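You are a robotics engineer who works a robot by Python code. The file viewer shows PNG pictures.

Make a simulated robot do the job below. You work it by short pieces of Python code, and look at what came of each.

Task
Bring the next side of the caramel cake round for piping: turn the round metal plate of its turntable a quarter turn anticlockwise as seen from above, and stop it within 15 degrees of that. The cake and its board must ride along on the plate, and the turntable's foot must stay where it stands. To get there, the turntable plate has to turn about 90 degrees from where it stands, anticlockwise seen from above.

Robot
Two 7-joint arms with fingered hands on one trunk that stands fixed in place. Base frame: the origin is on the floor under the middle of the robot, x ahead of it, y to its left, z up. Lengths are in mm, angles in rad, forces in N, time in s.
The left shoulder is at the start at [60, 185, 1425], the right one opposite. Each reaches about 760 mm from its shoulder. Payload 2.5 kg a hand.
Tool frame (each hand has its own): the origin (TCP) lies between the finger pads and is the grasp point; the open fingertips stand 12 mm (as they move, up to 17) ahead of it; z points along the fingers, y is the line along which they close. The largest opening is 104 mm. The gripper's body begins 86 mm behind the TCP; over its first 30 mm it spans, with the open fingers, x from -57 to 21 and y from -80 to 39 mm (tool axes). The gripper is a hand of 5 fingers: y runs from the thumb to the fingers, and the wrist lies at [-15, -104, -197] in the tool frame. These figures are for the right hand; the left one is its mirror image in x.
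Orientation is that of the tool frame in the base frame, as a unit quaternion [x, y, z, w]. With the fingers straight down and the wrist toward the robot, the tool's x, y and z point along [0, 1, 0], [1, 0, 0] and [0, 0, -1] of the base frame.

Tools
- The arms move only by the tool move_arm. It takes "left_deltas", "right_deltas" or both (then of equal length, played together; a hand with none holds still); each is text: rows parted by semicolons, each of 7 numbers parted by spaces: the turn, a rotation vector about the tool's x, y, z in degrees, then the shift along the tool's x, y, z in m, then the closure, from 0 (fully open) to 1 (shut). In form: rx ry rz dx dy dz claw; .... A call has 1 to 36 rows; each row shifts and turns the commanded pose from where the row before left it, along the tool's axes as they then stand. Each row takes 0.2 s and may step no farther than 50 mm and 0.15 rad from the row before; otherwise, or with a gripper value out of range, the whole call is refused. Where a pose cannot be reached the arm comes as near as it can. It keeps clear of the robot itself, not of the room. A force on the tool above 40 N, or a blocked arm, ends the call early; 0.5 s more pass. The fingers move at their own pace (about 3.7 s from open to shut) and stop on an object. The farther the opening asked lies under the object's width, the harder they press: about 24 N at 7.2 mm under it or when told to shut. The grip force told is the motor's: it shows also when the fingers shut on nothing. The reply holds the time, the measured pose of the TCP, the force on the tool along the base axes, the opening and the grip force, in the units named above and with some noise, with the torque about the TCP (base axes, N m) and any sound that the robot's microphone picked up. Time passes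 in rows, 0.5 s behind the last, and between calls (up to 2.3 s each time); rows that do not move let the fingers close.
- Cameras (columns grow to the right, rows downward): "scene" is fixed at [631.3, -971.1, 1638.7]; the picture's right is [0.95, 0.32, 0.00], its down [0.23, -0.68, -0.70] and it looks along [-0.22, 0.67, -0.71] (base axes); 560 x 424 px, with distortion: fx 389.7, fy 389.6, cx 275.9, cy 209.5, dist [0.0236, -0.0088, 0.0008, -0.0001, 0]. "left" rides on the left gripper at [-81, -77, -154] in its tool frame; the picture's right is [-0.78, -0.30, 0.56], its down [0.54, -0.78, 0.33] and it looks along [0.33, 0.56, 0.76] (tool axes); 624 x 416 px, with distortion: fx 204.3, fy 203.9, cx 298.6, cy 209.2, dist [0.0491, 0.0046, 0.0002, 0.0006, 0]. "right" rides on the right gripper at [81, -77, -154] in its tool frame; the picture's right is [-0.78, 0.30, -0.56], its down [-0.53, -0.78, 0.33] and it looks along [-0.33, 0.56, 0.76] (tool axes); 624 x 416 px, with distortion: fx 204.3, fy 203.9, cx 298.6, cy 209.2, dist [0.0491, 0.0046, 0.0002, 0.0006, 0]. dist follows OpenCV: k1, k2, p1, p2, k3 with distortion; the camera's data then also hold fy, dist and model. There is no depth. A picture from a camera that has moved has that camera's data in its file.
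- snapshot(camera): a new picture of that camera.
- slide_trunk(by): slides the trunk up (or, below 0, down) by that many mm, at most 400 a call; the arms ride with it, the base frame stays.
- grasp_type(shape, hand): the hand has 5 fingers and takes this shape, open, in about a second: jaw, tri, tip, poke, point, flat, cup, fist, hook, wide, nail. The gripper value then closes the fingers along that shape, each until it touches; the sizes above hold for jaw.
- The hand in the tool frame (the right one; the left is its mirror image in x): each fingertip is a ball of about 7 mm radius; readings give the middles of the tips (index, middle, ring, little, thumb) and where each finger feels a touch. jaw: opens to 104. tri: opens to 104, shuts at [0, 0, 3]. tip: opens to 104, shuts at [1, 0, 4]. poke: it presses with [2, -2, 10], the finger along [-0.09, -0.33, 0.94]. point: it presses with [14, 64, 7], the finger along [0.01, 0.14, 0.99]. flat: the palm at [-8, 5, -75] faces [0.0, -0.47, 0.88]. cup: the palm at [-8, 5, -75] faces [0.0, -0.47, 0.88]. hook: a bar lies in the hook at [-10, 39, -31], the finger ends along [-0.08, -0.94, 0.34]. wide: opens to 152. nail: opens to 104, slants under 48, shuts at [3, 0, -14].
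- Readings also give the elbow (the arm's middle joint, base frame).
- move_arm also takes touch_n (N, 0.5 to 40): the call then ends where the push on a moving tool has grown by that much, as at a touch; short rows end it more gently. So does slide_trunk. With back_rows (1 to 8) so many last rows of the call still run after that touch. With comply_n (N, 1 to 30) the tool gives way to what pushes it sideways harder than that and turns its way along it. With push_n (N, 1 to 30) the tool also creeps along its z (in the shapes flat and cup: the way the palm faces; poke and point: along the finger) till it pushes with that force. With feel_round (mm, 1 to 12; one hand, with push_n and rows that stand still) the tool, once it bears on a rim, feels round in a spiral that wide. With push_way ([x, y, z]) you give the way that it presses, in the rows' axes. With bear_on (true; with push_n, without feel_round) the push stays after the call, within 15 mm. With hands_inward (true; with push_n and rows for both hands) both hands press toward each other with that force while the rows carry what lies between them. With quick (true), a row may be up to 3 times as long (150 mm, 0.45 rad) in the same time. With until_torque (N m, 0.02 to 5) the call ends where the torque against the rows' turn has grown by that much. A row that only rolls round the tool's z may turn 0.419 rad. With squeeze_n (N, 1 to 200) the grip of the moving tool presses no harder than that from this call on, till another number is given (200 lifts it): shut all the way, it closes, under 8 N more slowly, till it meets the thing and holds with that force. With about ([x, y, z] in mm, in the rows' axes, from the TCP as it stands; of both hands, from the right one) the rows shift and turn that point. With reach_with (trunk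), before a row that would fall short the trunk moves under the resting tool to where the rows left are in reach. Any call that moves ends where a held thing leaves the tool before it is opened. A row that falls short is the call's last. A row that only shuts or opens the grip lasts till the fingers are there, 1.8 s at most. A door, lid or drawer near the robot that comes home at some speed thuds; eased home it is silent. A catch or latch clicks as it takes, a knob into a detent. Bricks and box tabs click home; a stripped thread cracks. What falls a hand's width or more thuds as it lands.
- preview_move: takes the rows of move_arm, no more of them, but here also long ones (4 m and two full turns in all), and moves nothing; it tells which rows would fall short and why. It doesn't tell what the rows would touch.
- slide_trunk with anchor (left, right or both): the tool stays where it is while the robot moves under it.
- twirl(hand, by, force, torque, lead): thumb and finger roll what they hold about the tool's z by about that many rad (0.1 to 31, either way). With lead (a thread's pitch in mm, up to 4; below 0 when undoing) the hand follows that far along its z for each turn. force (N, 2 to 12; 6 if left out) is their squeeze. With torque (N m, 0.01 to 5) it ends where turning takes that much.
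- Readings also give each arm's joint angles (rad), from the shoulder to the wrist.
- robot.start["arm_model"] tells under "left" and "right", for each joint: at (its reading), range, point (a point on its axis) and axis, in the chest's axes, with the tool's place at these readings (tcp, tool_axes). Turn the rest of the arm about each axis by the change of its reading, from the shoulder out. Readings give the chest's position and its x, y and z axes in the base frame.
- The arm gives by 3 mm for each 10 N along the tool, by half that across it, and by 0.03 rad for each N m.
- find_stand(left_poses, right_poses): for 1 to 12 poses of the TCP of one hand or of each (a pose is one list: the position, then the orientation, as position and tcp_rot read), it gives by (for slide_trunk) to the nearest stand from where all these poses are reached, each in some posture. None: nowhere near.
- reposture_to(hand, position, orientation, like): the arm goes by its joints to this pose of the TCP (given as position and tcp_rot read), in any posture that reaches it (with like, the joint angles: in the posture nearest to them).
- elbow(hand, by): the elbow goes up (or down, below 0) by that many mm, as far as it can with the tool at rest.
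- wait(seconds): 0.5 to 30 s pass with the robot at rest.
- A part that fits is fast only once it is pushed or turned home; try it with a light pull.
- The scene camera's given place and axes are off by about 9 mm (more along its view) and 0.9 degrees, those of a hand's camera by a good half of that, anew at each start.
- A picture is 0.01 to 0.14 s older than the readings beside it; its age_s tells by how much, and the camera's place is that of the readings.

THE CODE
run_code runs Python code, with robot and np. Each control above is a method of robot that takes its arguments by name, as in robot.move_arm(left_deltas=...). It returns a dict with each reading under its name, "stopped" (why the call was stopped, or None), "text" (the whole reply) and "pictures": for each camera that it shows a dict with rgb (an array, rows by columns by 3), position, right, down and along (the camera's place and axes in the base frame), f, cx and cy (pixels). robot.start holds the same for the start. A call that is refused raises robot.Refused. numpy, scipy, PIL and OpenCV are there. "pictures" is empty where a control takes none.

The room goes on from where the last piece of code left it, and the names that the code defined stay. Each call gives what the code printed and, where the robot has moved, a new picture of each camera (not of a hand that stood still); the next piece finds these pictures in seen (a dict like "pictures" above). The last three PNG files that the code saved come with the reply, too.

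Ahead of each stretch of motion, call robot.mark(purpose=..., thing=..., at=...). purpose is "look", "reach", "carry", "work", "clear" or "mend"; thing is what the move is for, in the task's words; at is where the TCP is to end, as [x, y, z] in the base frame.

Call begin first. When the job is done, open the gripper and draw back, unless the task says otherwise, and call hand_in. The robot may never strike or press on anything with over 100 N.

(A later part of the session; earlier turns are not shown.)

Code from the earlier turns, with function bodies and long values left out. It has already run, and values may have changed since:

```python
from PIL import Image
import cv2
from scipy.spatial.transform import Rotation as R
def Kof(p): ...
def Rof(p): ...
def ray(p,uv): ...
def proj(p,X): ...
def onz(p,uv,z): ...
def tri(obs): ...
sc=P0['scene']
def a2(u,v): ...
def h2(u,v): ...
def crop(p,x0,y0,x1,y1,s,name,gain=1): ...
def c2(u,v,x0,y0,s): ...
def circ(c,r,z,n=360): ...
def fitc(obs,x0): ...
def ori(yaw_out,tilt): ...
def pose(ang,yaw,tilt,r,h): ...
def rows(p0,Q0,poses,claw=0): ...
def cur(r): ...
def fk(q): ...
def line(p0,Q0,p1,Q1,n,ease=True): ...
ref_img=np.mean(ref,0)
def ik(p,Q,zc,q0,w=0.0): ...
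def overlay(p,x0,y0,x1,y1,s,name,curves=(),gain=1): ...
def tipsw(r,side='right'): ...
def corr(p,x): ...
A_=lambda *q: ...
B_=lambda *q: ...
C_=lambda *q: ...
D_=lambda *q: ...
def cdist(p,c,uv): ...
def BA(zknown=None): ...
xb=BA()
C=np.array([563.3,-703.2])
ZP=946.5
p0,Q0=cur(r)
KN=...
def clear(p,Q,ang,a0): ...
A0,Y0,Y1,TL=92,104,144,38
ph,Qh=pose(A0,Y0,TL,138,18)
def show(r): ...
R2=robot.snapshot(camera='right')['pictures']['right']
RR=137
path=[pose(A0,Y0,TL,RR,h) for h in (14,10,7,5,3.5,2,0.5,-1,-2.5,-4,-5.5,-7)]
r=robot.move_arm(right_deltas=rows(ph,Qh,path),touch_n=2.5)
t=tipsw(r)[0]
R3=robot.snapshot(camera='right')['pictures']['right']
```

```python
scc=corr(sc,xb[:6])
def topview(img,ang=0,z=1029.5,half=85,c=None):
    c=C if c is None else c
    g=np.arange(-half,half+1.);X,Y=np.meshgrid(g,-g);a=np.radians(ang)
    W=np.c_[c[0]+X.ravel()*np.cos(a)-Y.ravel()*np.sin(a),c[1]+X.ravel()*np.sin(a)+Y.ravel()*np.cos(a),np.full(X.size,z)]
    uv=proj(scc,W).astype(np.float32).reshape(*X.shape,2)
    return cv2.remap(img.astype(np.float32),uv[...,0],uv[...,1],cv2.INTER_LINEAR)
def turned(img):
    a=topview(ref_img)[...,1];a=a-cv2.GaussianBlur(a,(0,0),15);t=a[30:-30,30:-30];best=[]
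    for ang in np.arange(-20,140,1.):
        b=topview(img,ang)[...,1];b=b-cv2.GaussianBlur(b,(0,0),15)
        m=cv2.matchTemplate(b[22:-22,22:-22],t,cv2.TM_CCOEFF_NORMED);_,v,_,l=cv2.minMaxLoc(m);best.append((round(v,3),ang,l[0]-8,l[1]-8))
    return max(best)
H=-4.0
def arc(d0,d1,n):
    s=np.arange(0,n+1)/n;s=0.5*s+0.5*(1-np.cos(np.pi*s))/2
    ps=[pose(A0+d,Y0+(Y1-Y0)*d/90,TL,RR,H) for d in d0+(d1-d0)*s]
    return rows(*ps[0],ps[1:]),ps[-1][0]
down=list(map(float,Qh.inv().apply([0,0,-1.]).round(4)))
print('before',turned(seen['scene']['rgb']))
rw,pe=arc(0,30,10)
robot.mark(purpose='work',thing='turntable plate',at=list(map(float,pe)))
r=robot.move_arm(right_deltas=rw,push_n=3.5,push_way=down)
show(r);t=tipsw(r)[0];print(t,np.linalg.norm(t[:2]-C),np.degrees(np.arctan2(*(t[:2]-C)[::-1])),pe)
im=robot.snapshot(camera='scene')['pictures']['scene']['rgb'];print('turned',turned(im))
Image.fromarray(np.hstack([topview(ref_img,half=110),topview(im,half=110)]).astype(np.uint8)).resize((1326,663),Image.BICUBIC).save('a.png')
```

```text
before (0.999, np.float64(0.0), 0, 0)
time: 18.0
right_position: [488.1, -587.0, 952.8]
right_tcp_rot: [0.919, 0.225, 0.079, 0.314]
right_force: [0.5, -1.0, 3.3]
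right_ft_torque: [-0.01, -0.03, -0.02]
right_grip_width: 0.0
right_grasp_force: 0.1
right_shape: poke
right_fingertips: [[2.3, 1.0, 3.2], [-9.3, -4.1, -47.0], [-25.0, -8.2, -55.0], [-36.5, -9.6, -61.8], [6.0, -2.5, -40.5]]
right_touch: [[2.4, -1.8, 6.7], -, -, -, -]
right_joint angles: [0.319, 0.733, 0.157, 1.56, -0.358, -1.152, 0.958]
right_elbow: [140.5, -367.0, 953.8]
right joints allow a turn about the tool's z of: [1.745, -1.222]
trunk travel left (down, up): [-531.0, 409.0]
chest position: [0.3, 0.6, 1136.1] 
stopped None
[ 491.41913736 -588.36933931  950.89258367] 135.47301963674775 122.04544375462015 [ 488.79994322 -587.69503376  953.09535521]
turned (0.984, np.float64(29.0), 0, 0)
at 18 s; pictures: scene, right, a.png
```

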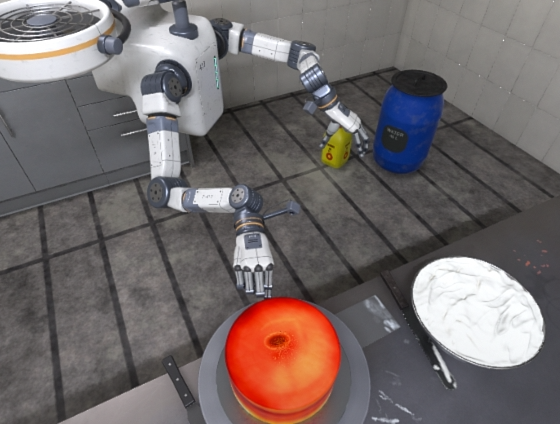

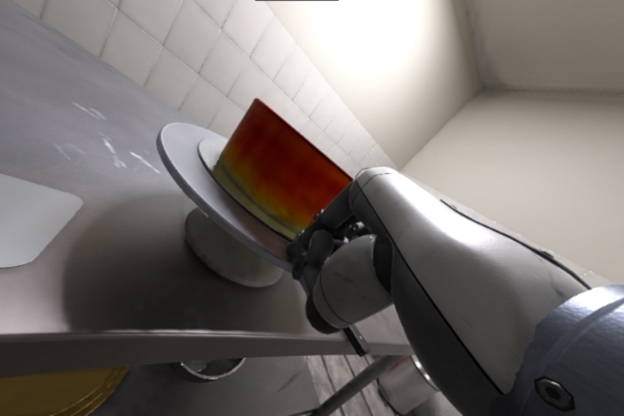

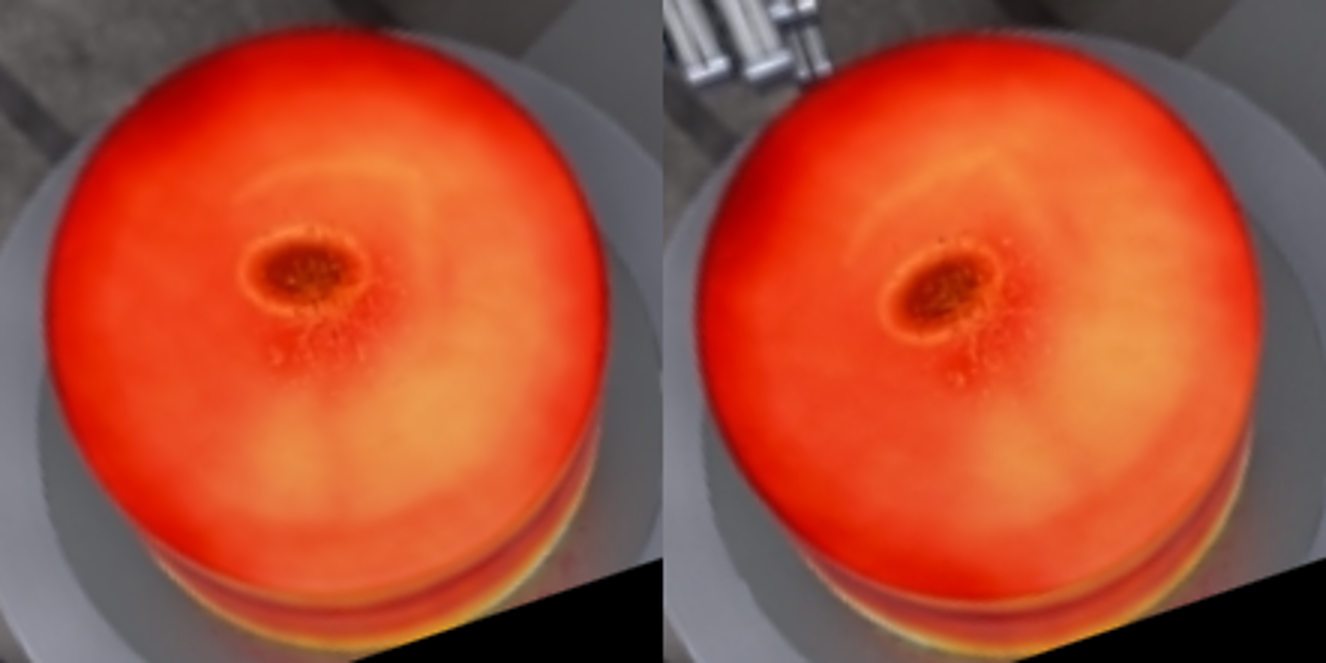

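```python
rw,pe=arc(30,91.5,18)
pv=robot.preview_move(right_deltas=rw)['text'];print(pv)
if pv.startswith('every row'):
    robot.mark(purpose='work',thing='turntable plate',at=list(map(float,pe)))
    r=robot.move_arm(right_deltas=rw,push_n=3.5,push_way=down)
    show(r);t=tipsw(r)[0];print(t,np.linalg.norm(t[:2]-C),np.degrees(np.arctan2(*(t[:2]-C)[::-1])),pe)
    im=robot.snapshot(camera='scene')['pictures']['scene']['rgb'];print('turned',turned(im))
    Image.fromarray(np.hstack([topview(ref_img,half=110),topview(im,half=110)]).astype(np.uint8)).resize((1326,663),Image.BICUBIC).save('a.png')
```

```text
every row is in reach
right fingertips at the last pose, as now bent (base frame): [[428.0, -712.0, 948.0], [394.0, -701.0, 984.0], [378.0, -709.0, 988.0], [367.0, -716.0, 993.0], [406.0, -691.0, 980.0]]
time: 22.1
right_position: [426.2, -712.4, 950.9]
right_tcp_rot: [0.84, 0.434, 0.151, 0.289]
right_force: [-0.8, 0.0, 2.5]
right_ft_torque: [-0.01, 0.0, -0.01]
right_grip_width: 0.0
right_grasp_force: 0.0
right_shape: poke
right_fingertips: [[2.0, 2.8, 4.2], [-9.3, -4.1, -47.0], [-25.0, -8.2, -55.0], [-36.5, -9.6, -61.8], [6.0, -2.5, -40.5]]
right_touch: [[2.6, 0.2, 7.9], -, -, -, -]
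right_joint angles: [-0.665, 1.37, 0.55, 1.105, 1.033, -0.089, 0.464]
right_elbow: [48.0, -451.0, 1090.3]
right joints allow a turn about the tool's z of: [2.094, 0.0]
trunk travel left (down, up): [-531.0, 409.0]
chest position: [0.2, 0.7, 1136.0] 
stopped None
[ 431.27071034 -713.53385439  949.3244776 ] 132.43308451433046 -175.52461723504894 [ 425.17781605 -713.03854583  953.09535521]
turned (0.982, np.float64(90.0), 0, -1)
at 22 s; pictures: scene, right, a.png
```

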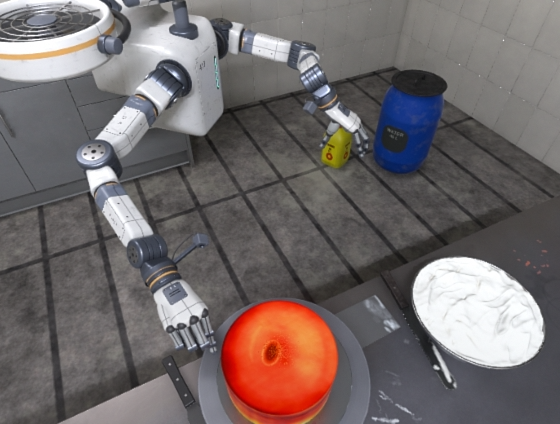

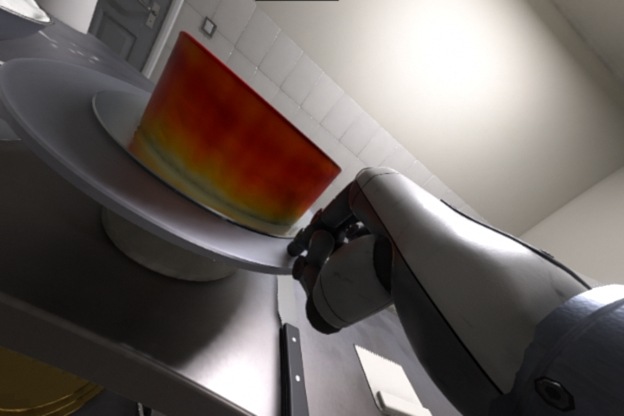

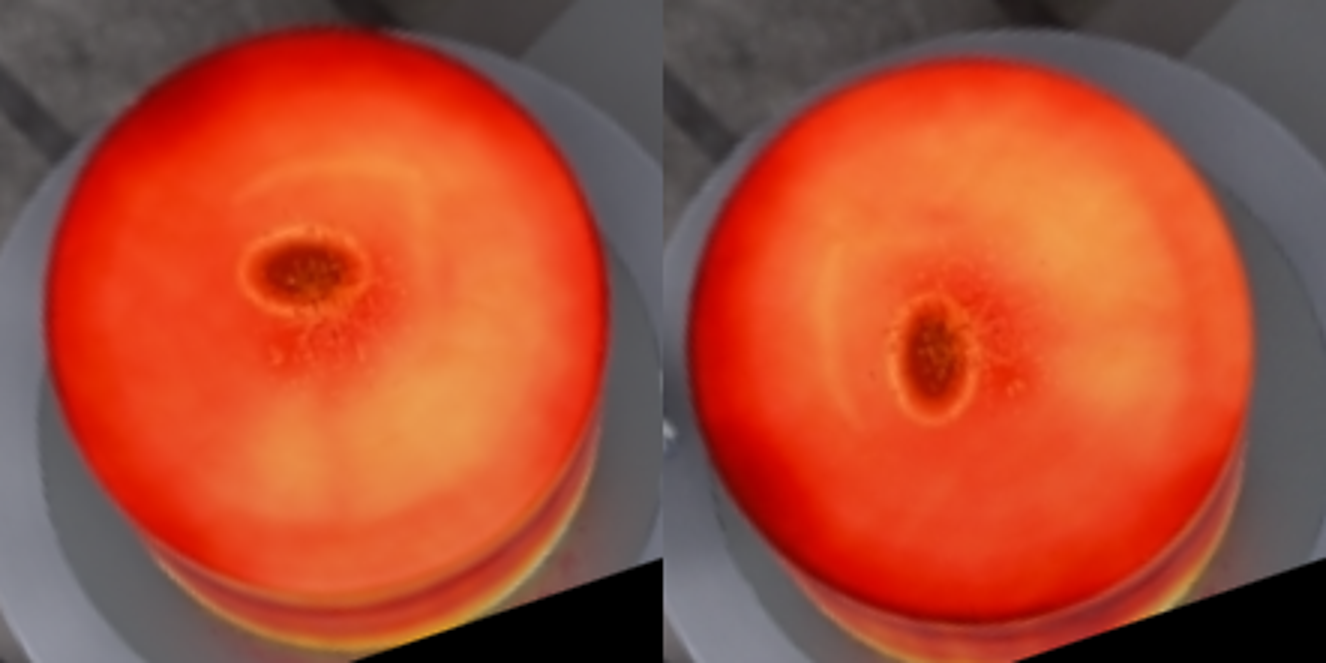

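```python
p0,Q0=cur(r)
offs=[(0,0,2),(0,0,6),(-1,0,12),(-5,3,21),(-14,11,32),(-28,26,44),(-46,47,55),(-64,70,64),(-79,90,70),(-88,103,74),(-91,108,75)]
path=[(p0+np.array(o,float),Q0) for o in offs]
rw=rows(p0,Q0,path)
pv=robot.preview_move(right_deltas=rw)['text'];print(pv)
if pv.startswith('every row'):
    robot.mark(purpose='clear',thing='turntable plate',at=list(map(float,path[-1][0])))
    r=robot.move_arm(right_deltas=rw);show(r)
    im=np.mean([robot.snapshot(camera='scene')['pictures']['scene']['rgb'] for _ in range(3)],0);print('turned',turned(im))
    d=np.clip(np.abs(im-ref_img)*4,0,255)
    Image.fromarray(np.vstack([ref_img[240:,130:],im[240:,130:],d[240:,130:]]).astype(np.uint8)).resize((860,1104),Image.BICUBIC).save('a.png')
```

```text
every row is in reach
right fingertips at the last pose, as now bent (base frame): [[340.0, -605.0, 1024.0], [303.0, -593.0, 1060.0], [287.0, -601.0, 1064.0], [276.0, -608.0, 1069.0], [316.0, -583.0, 1056.0]]
time: 24.7
right_position: [333.5, -604.4, 1024.6]
right_tcp_rot: [0.84, 0.434, 0.151, 0.288]
right_force: [-0.3, -0.4, -0.6]
right_ft_torque: [0.02, 0.0, 0.02]
right_grip_width: 0.0
right_grasp_force: 0.0
right_shape: poke
right_fingertips: [[3.3, -0.6, 3.1], [-9.3, -4.1, -47.0], [-25.0, -8.2, -55.0], [-36.5, -9.6, -61.8], [6.0, -2.5, -40.5]]
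right_joint angles: [-0.81, 0.829, 1.26, 1.955, 0.822, -0.737, 0.353]
right_elbow: [-57.8, -393.6, 1014.6]
right joints allow a turn about the tool's z of: [2.443, -3.142]
trunk travel left (down, up): [-531.0, 409.0]
chest position: [0.4, 0.4, 1135.8] 
stopped None
turned (0.983, np.float64(92.0), 0, -1)
at 25 s; pictures: scene, right, a.png
```

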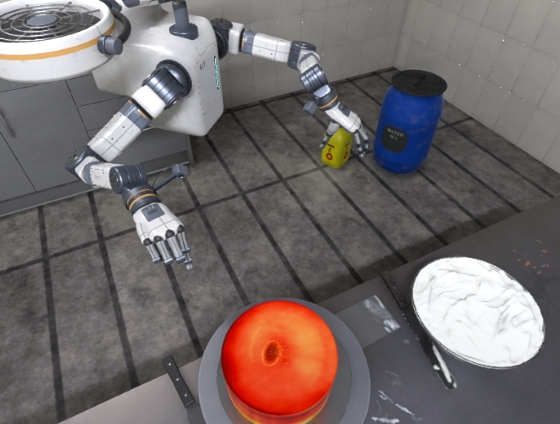

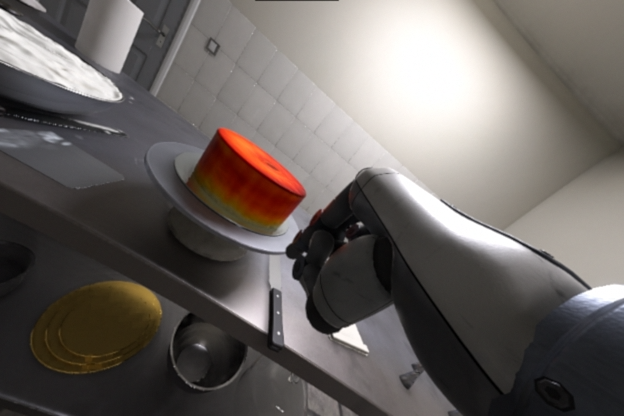

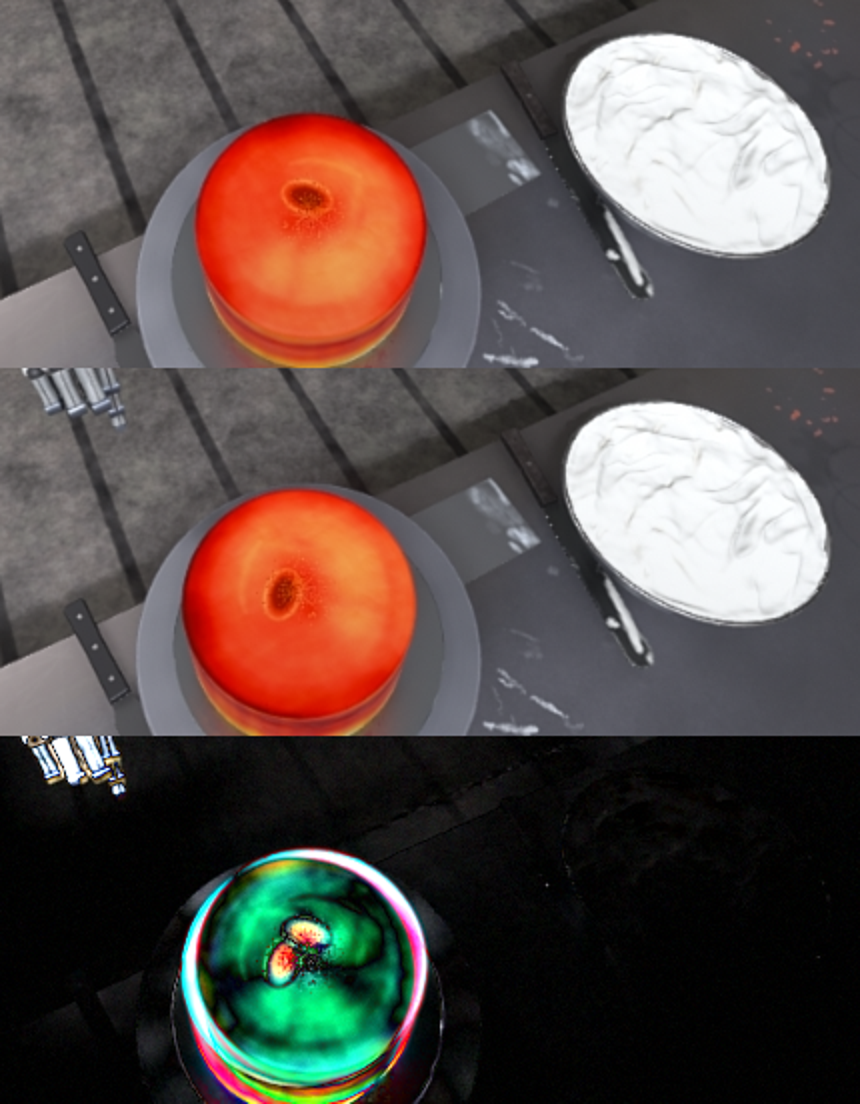

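```python
robot.mark(purpose='clear',thing='turntable plate',at=list(map(float,r['right_position'])))
r=robot.grasp_type(shape='jaw',hand='right')
r=robot.wait(seconds=1.5);show(r)
im2=np.mean([robot.snapshot(camera='scene')['pictures']['scene']['rgb'] for _ in range(3)],0);print('turned',turned(im2),np.abs(im2-im)[295:,195:375].mean())
```

```text
time: 27.2
right_position: [333.8, -604.4, 1024.4]
right_tcp_rot: [0.84, 0.435, 0.151, 0.288]
right_force: [0.7, -0.4, -0.8]
right_mean force: [-0.05, -0.05, 0.19]
right_ft_torque: [0.0, -0.01, 0.01]
right_grip_width: 103.5
right_grasp_force: 0.0
right_shape: jaw
right_fingertips: [[6.2, 59.2, 3.1], [-11.0, 59.3, 3.5], [-28.3, 60.0, 0.4], [-43.2, 56.5, -17.9], [-0.4, -58.9, 2.5]]
right_joint angles: [-0.812, 0.831, 1.26, 1.953, 0.826, -0.737, 0.351]
right_elbow: [-57.8, -393.6, 1014.6]
trunk travel left (down, up): [-531.0, 409.0]
chest position: [0.4, 0.4, 1135.8] 
stopped None
turned (0.983, np.float64(92.0), 0, -1) 0.7009187482055698
at 27 s; pictures: scene, right
```

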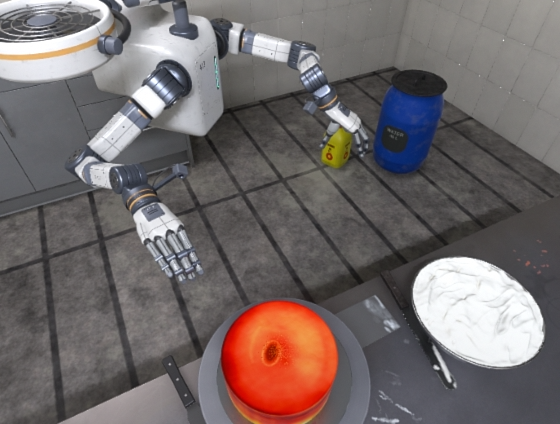

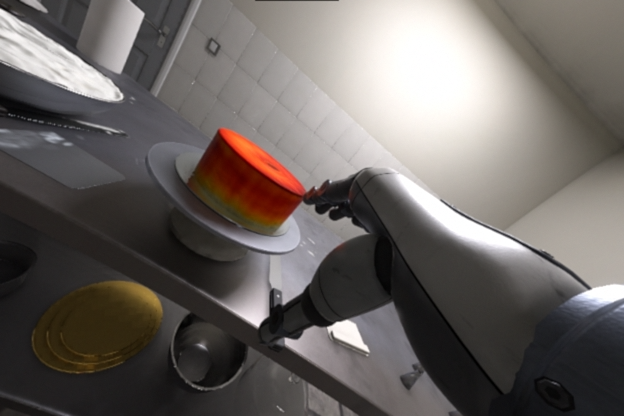

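Request:
hand_in()

```text
Handed in.
```

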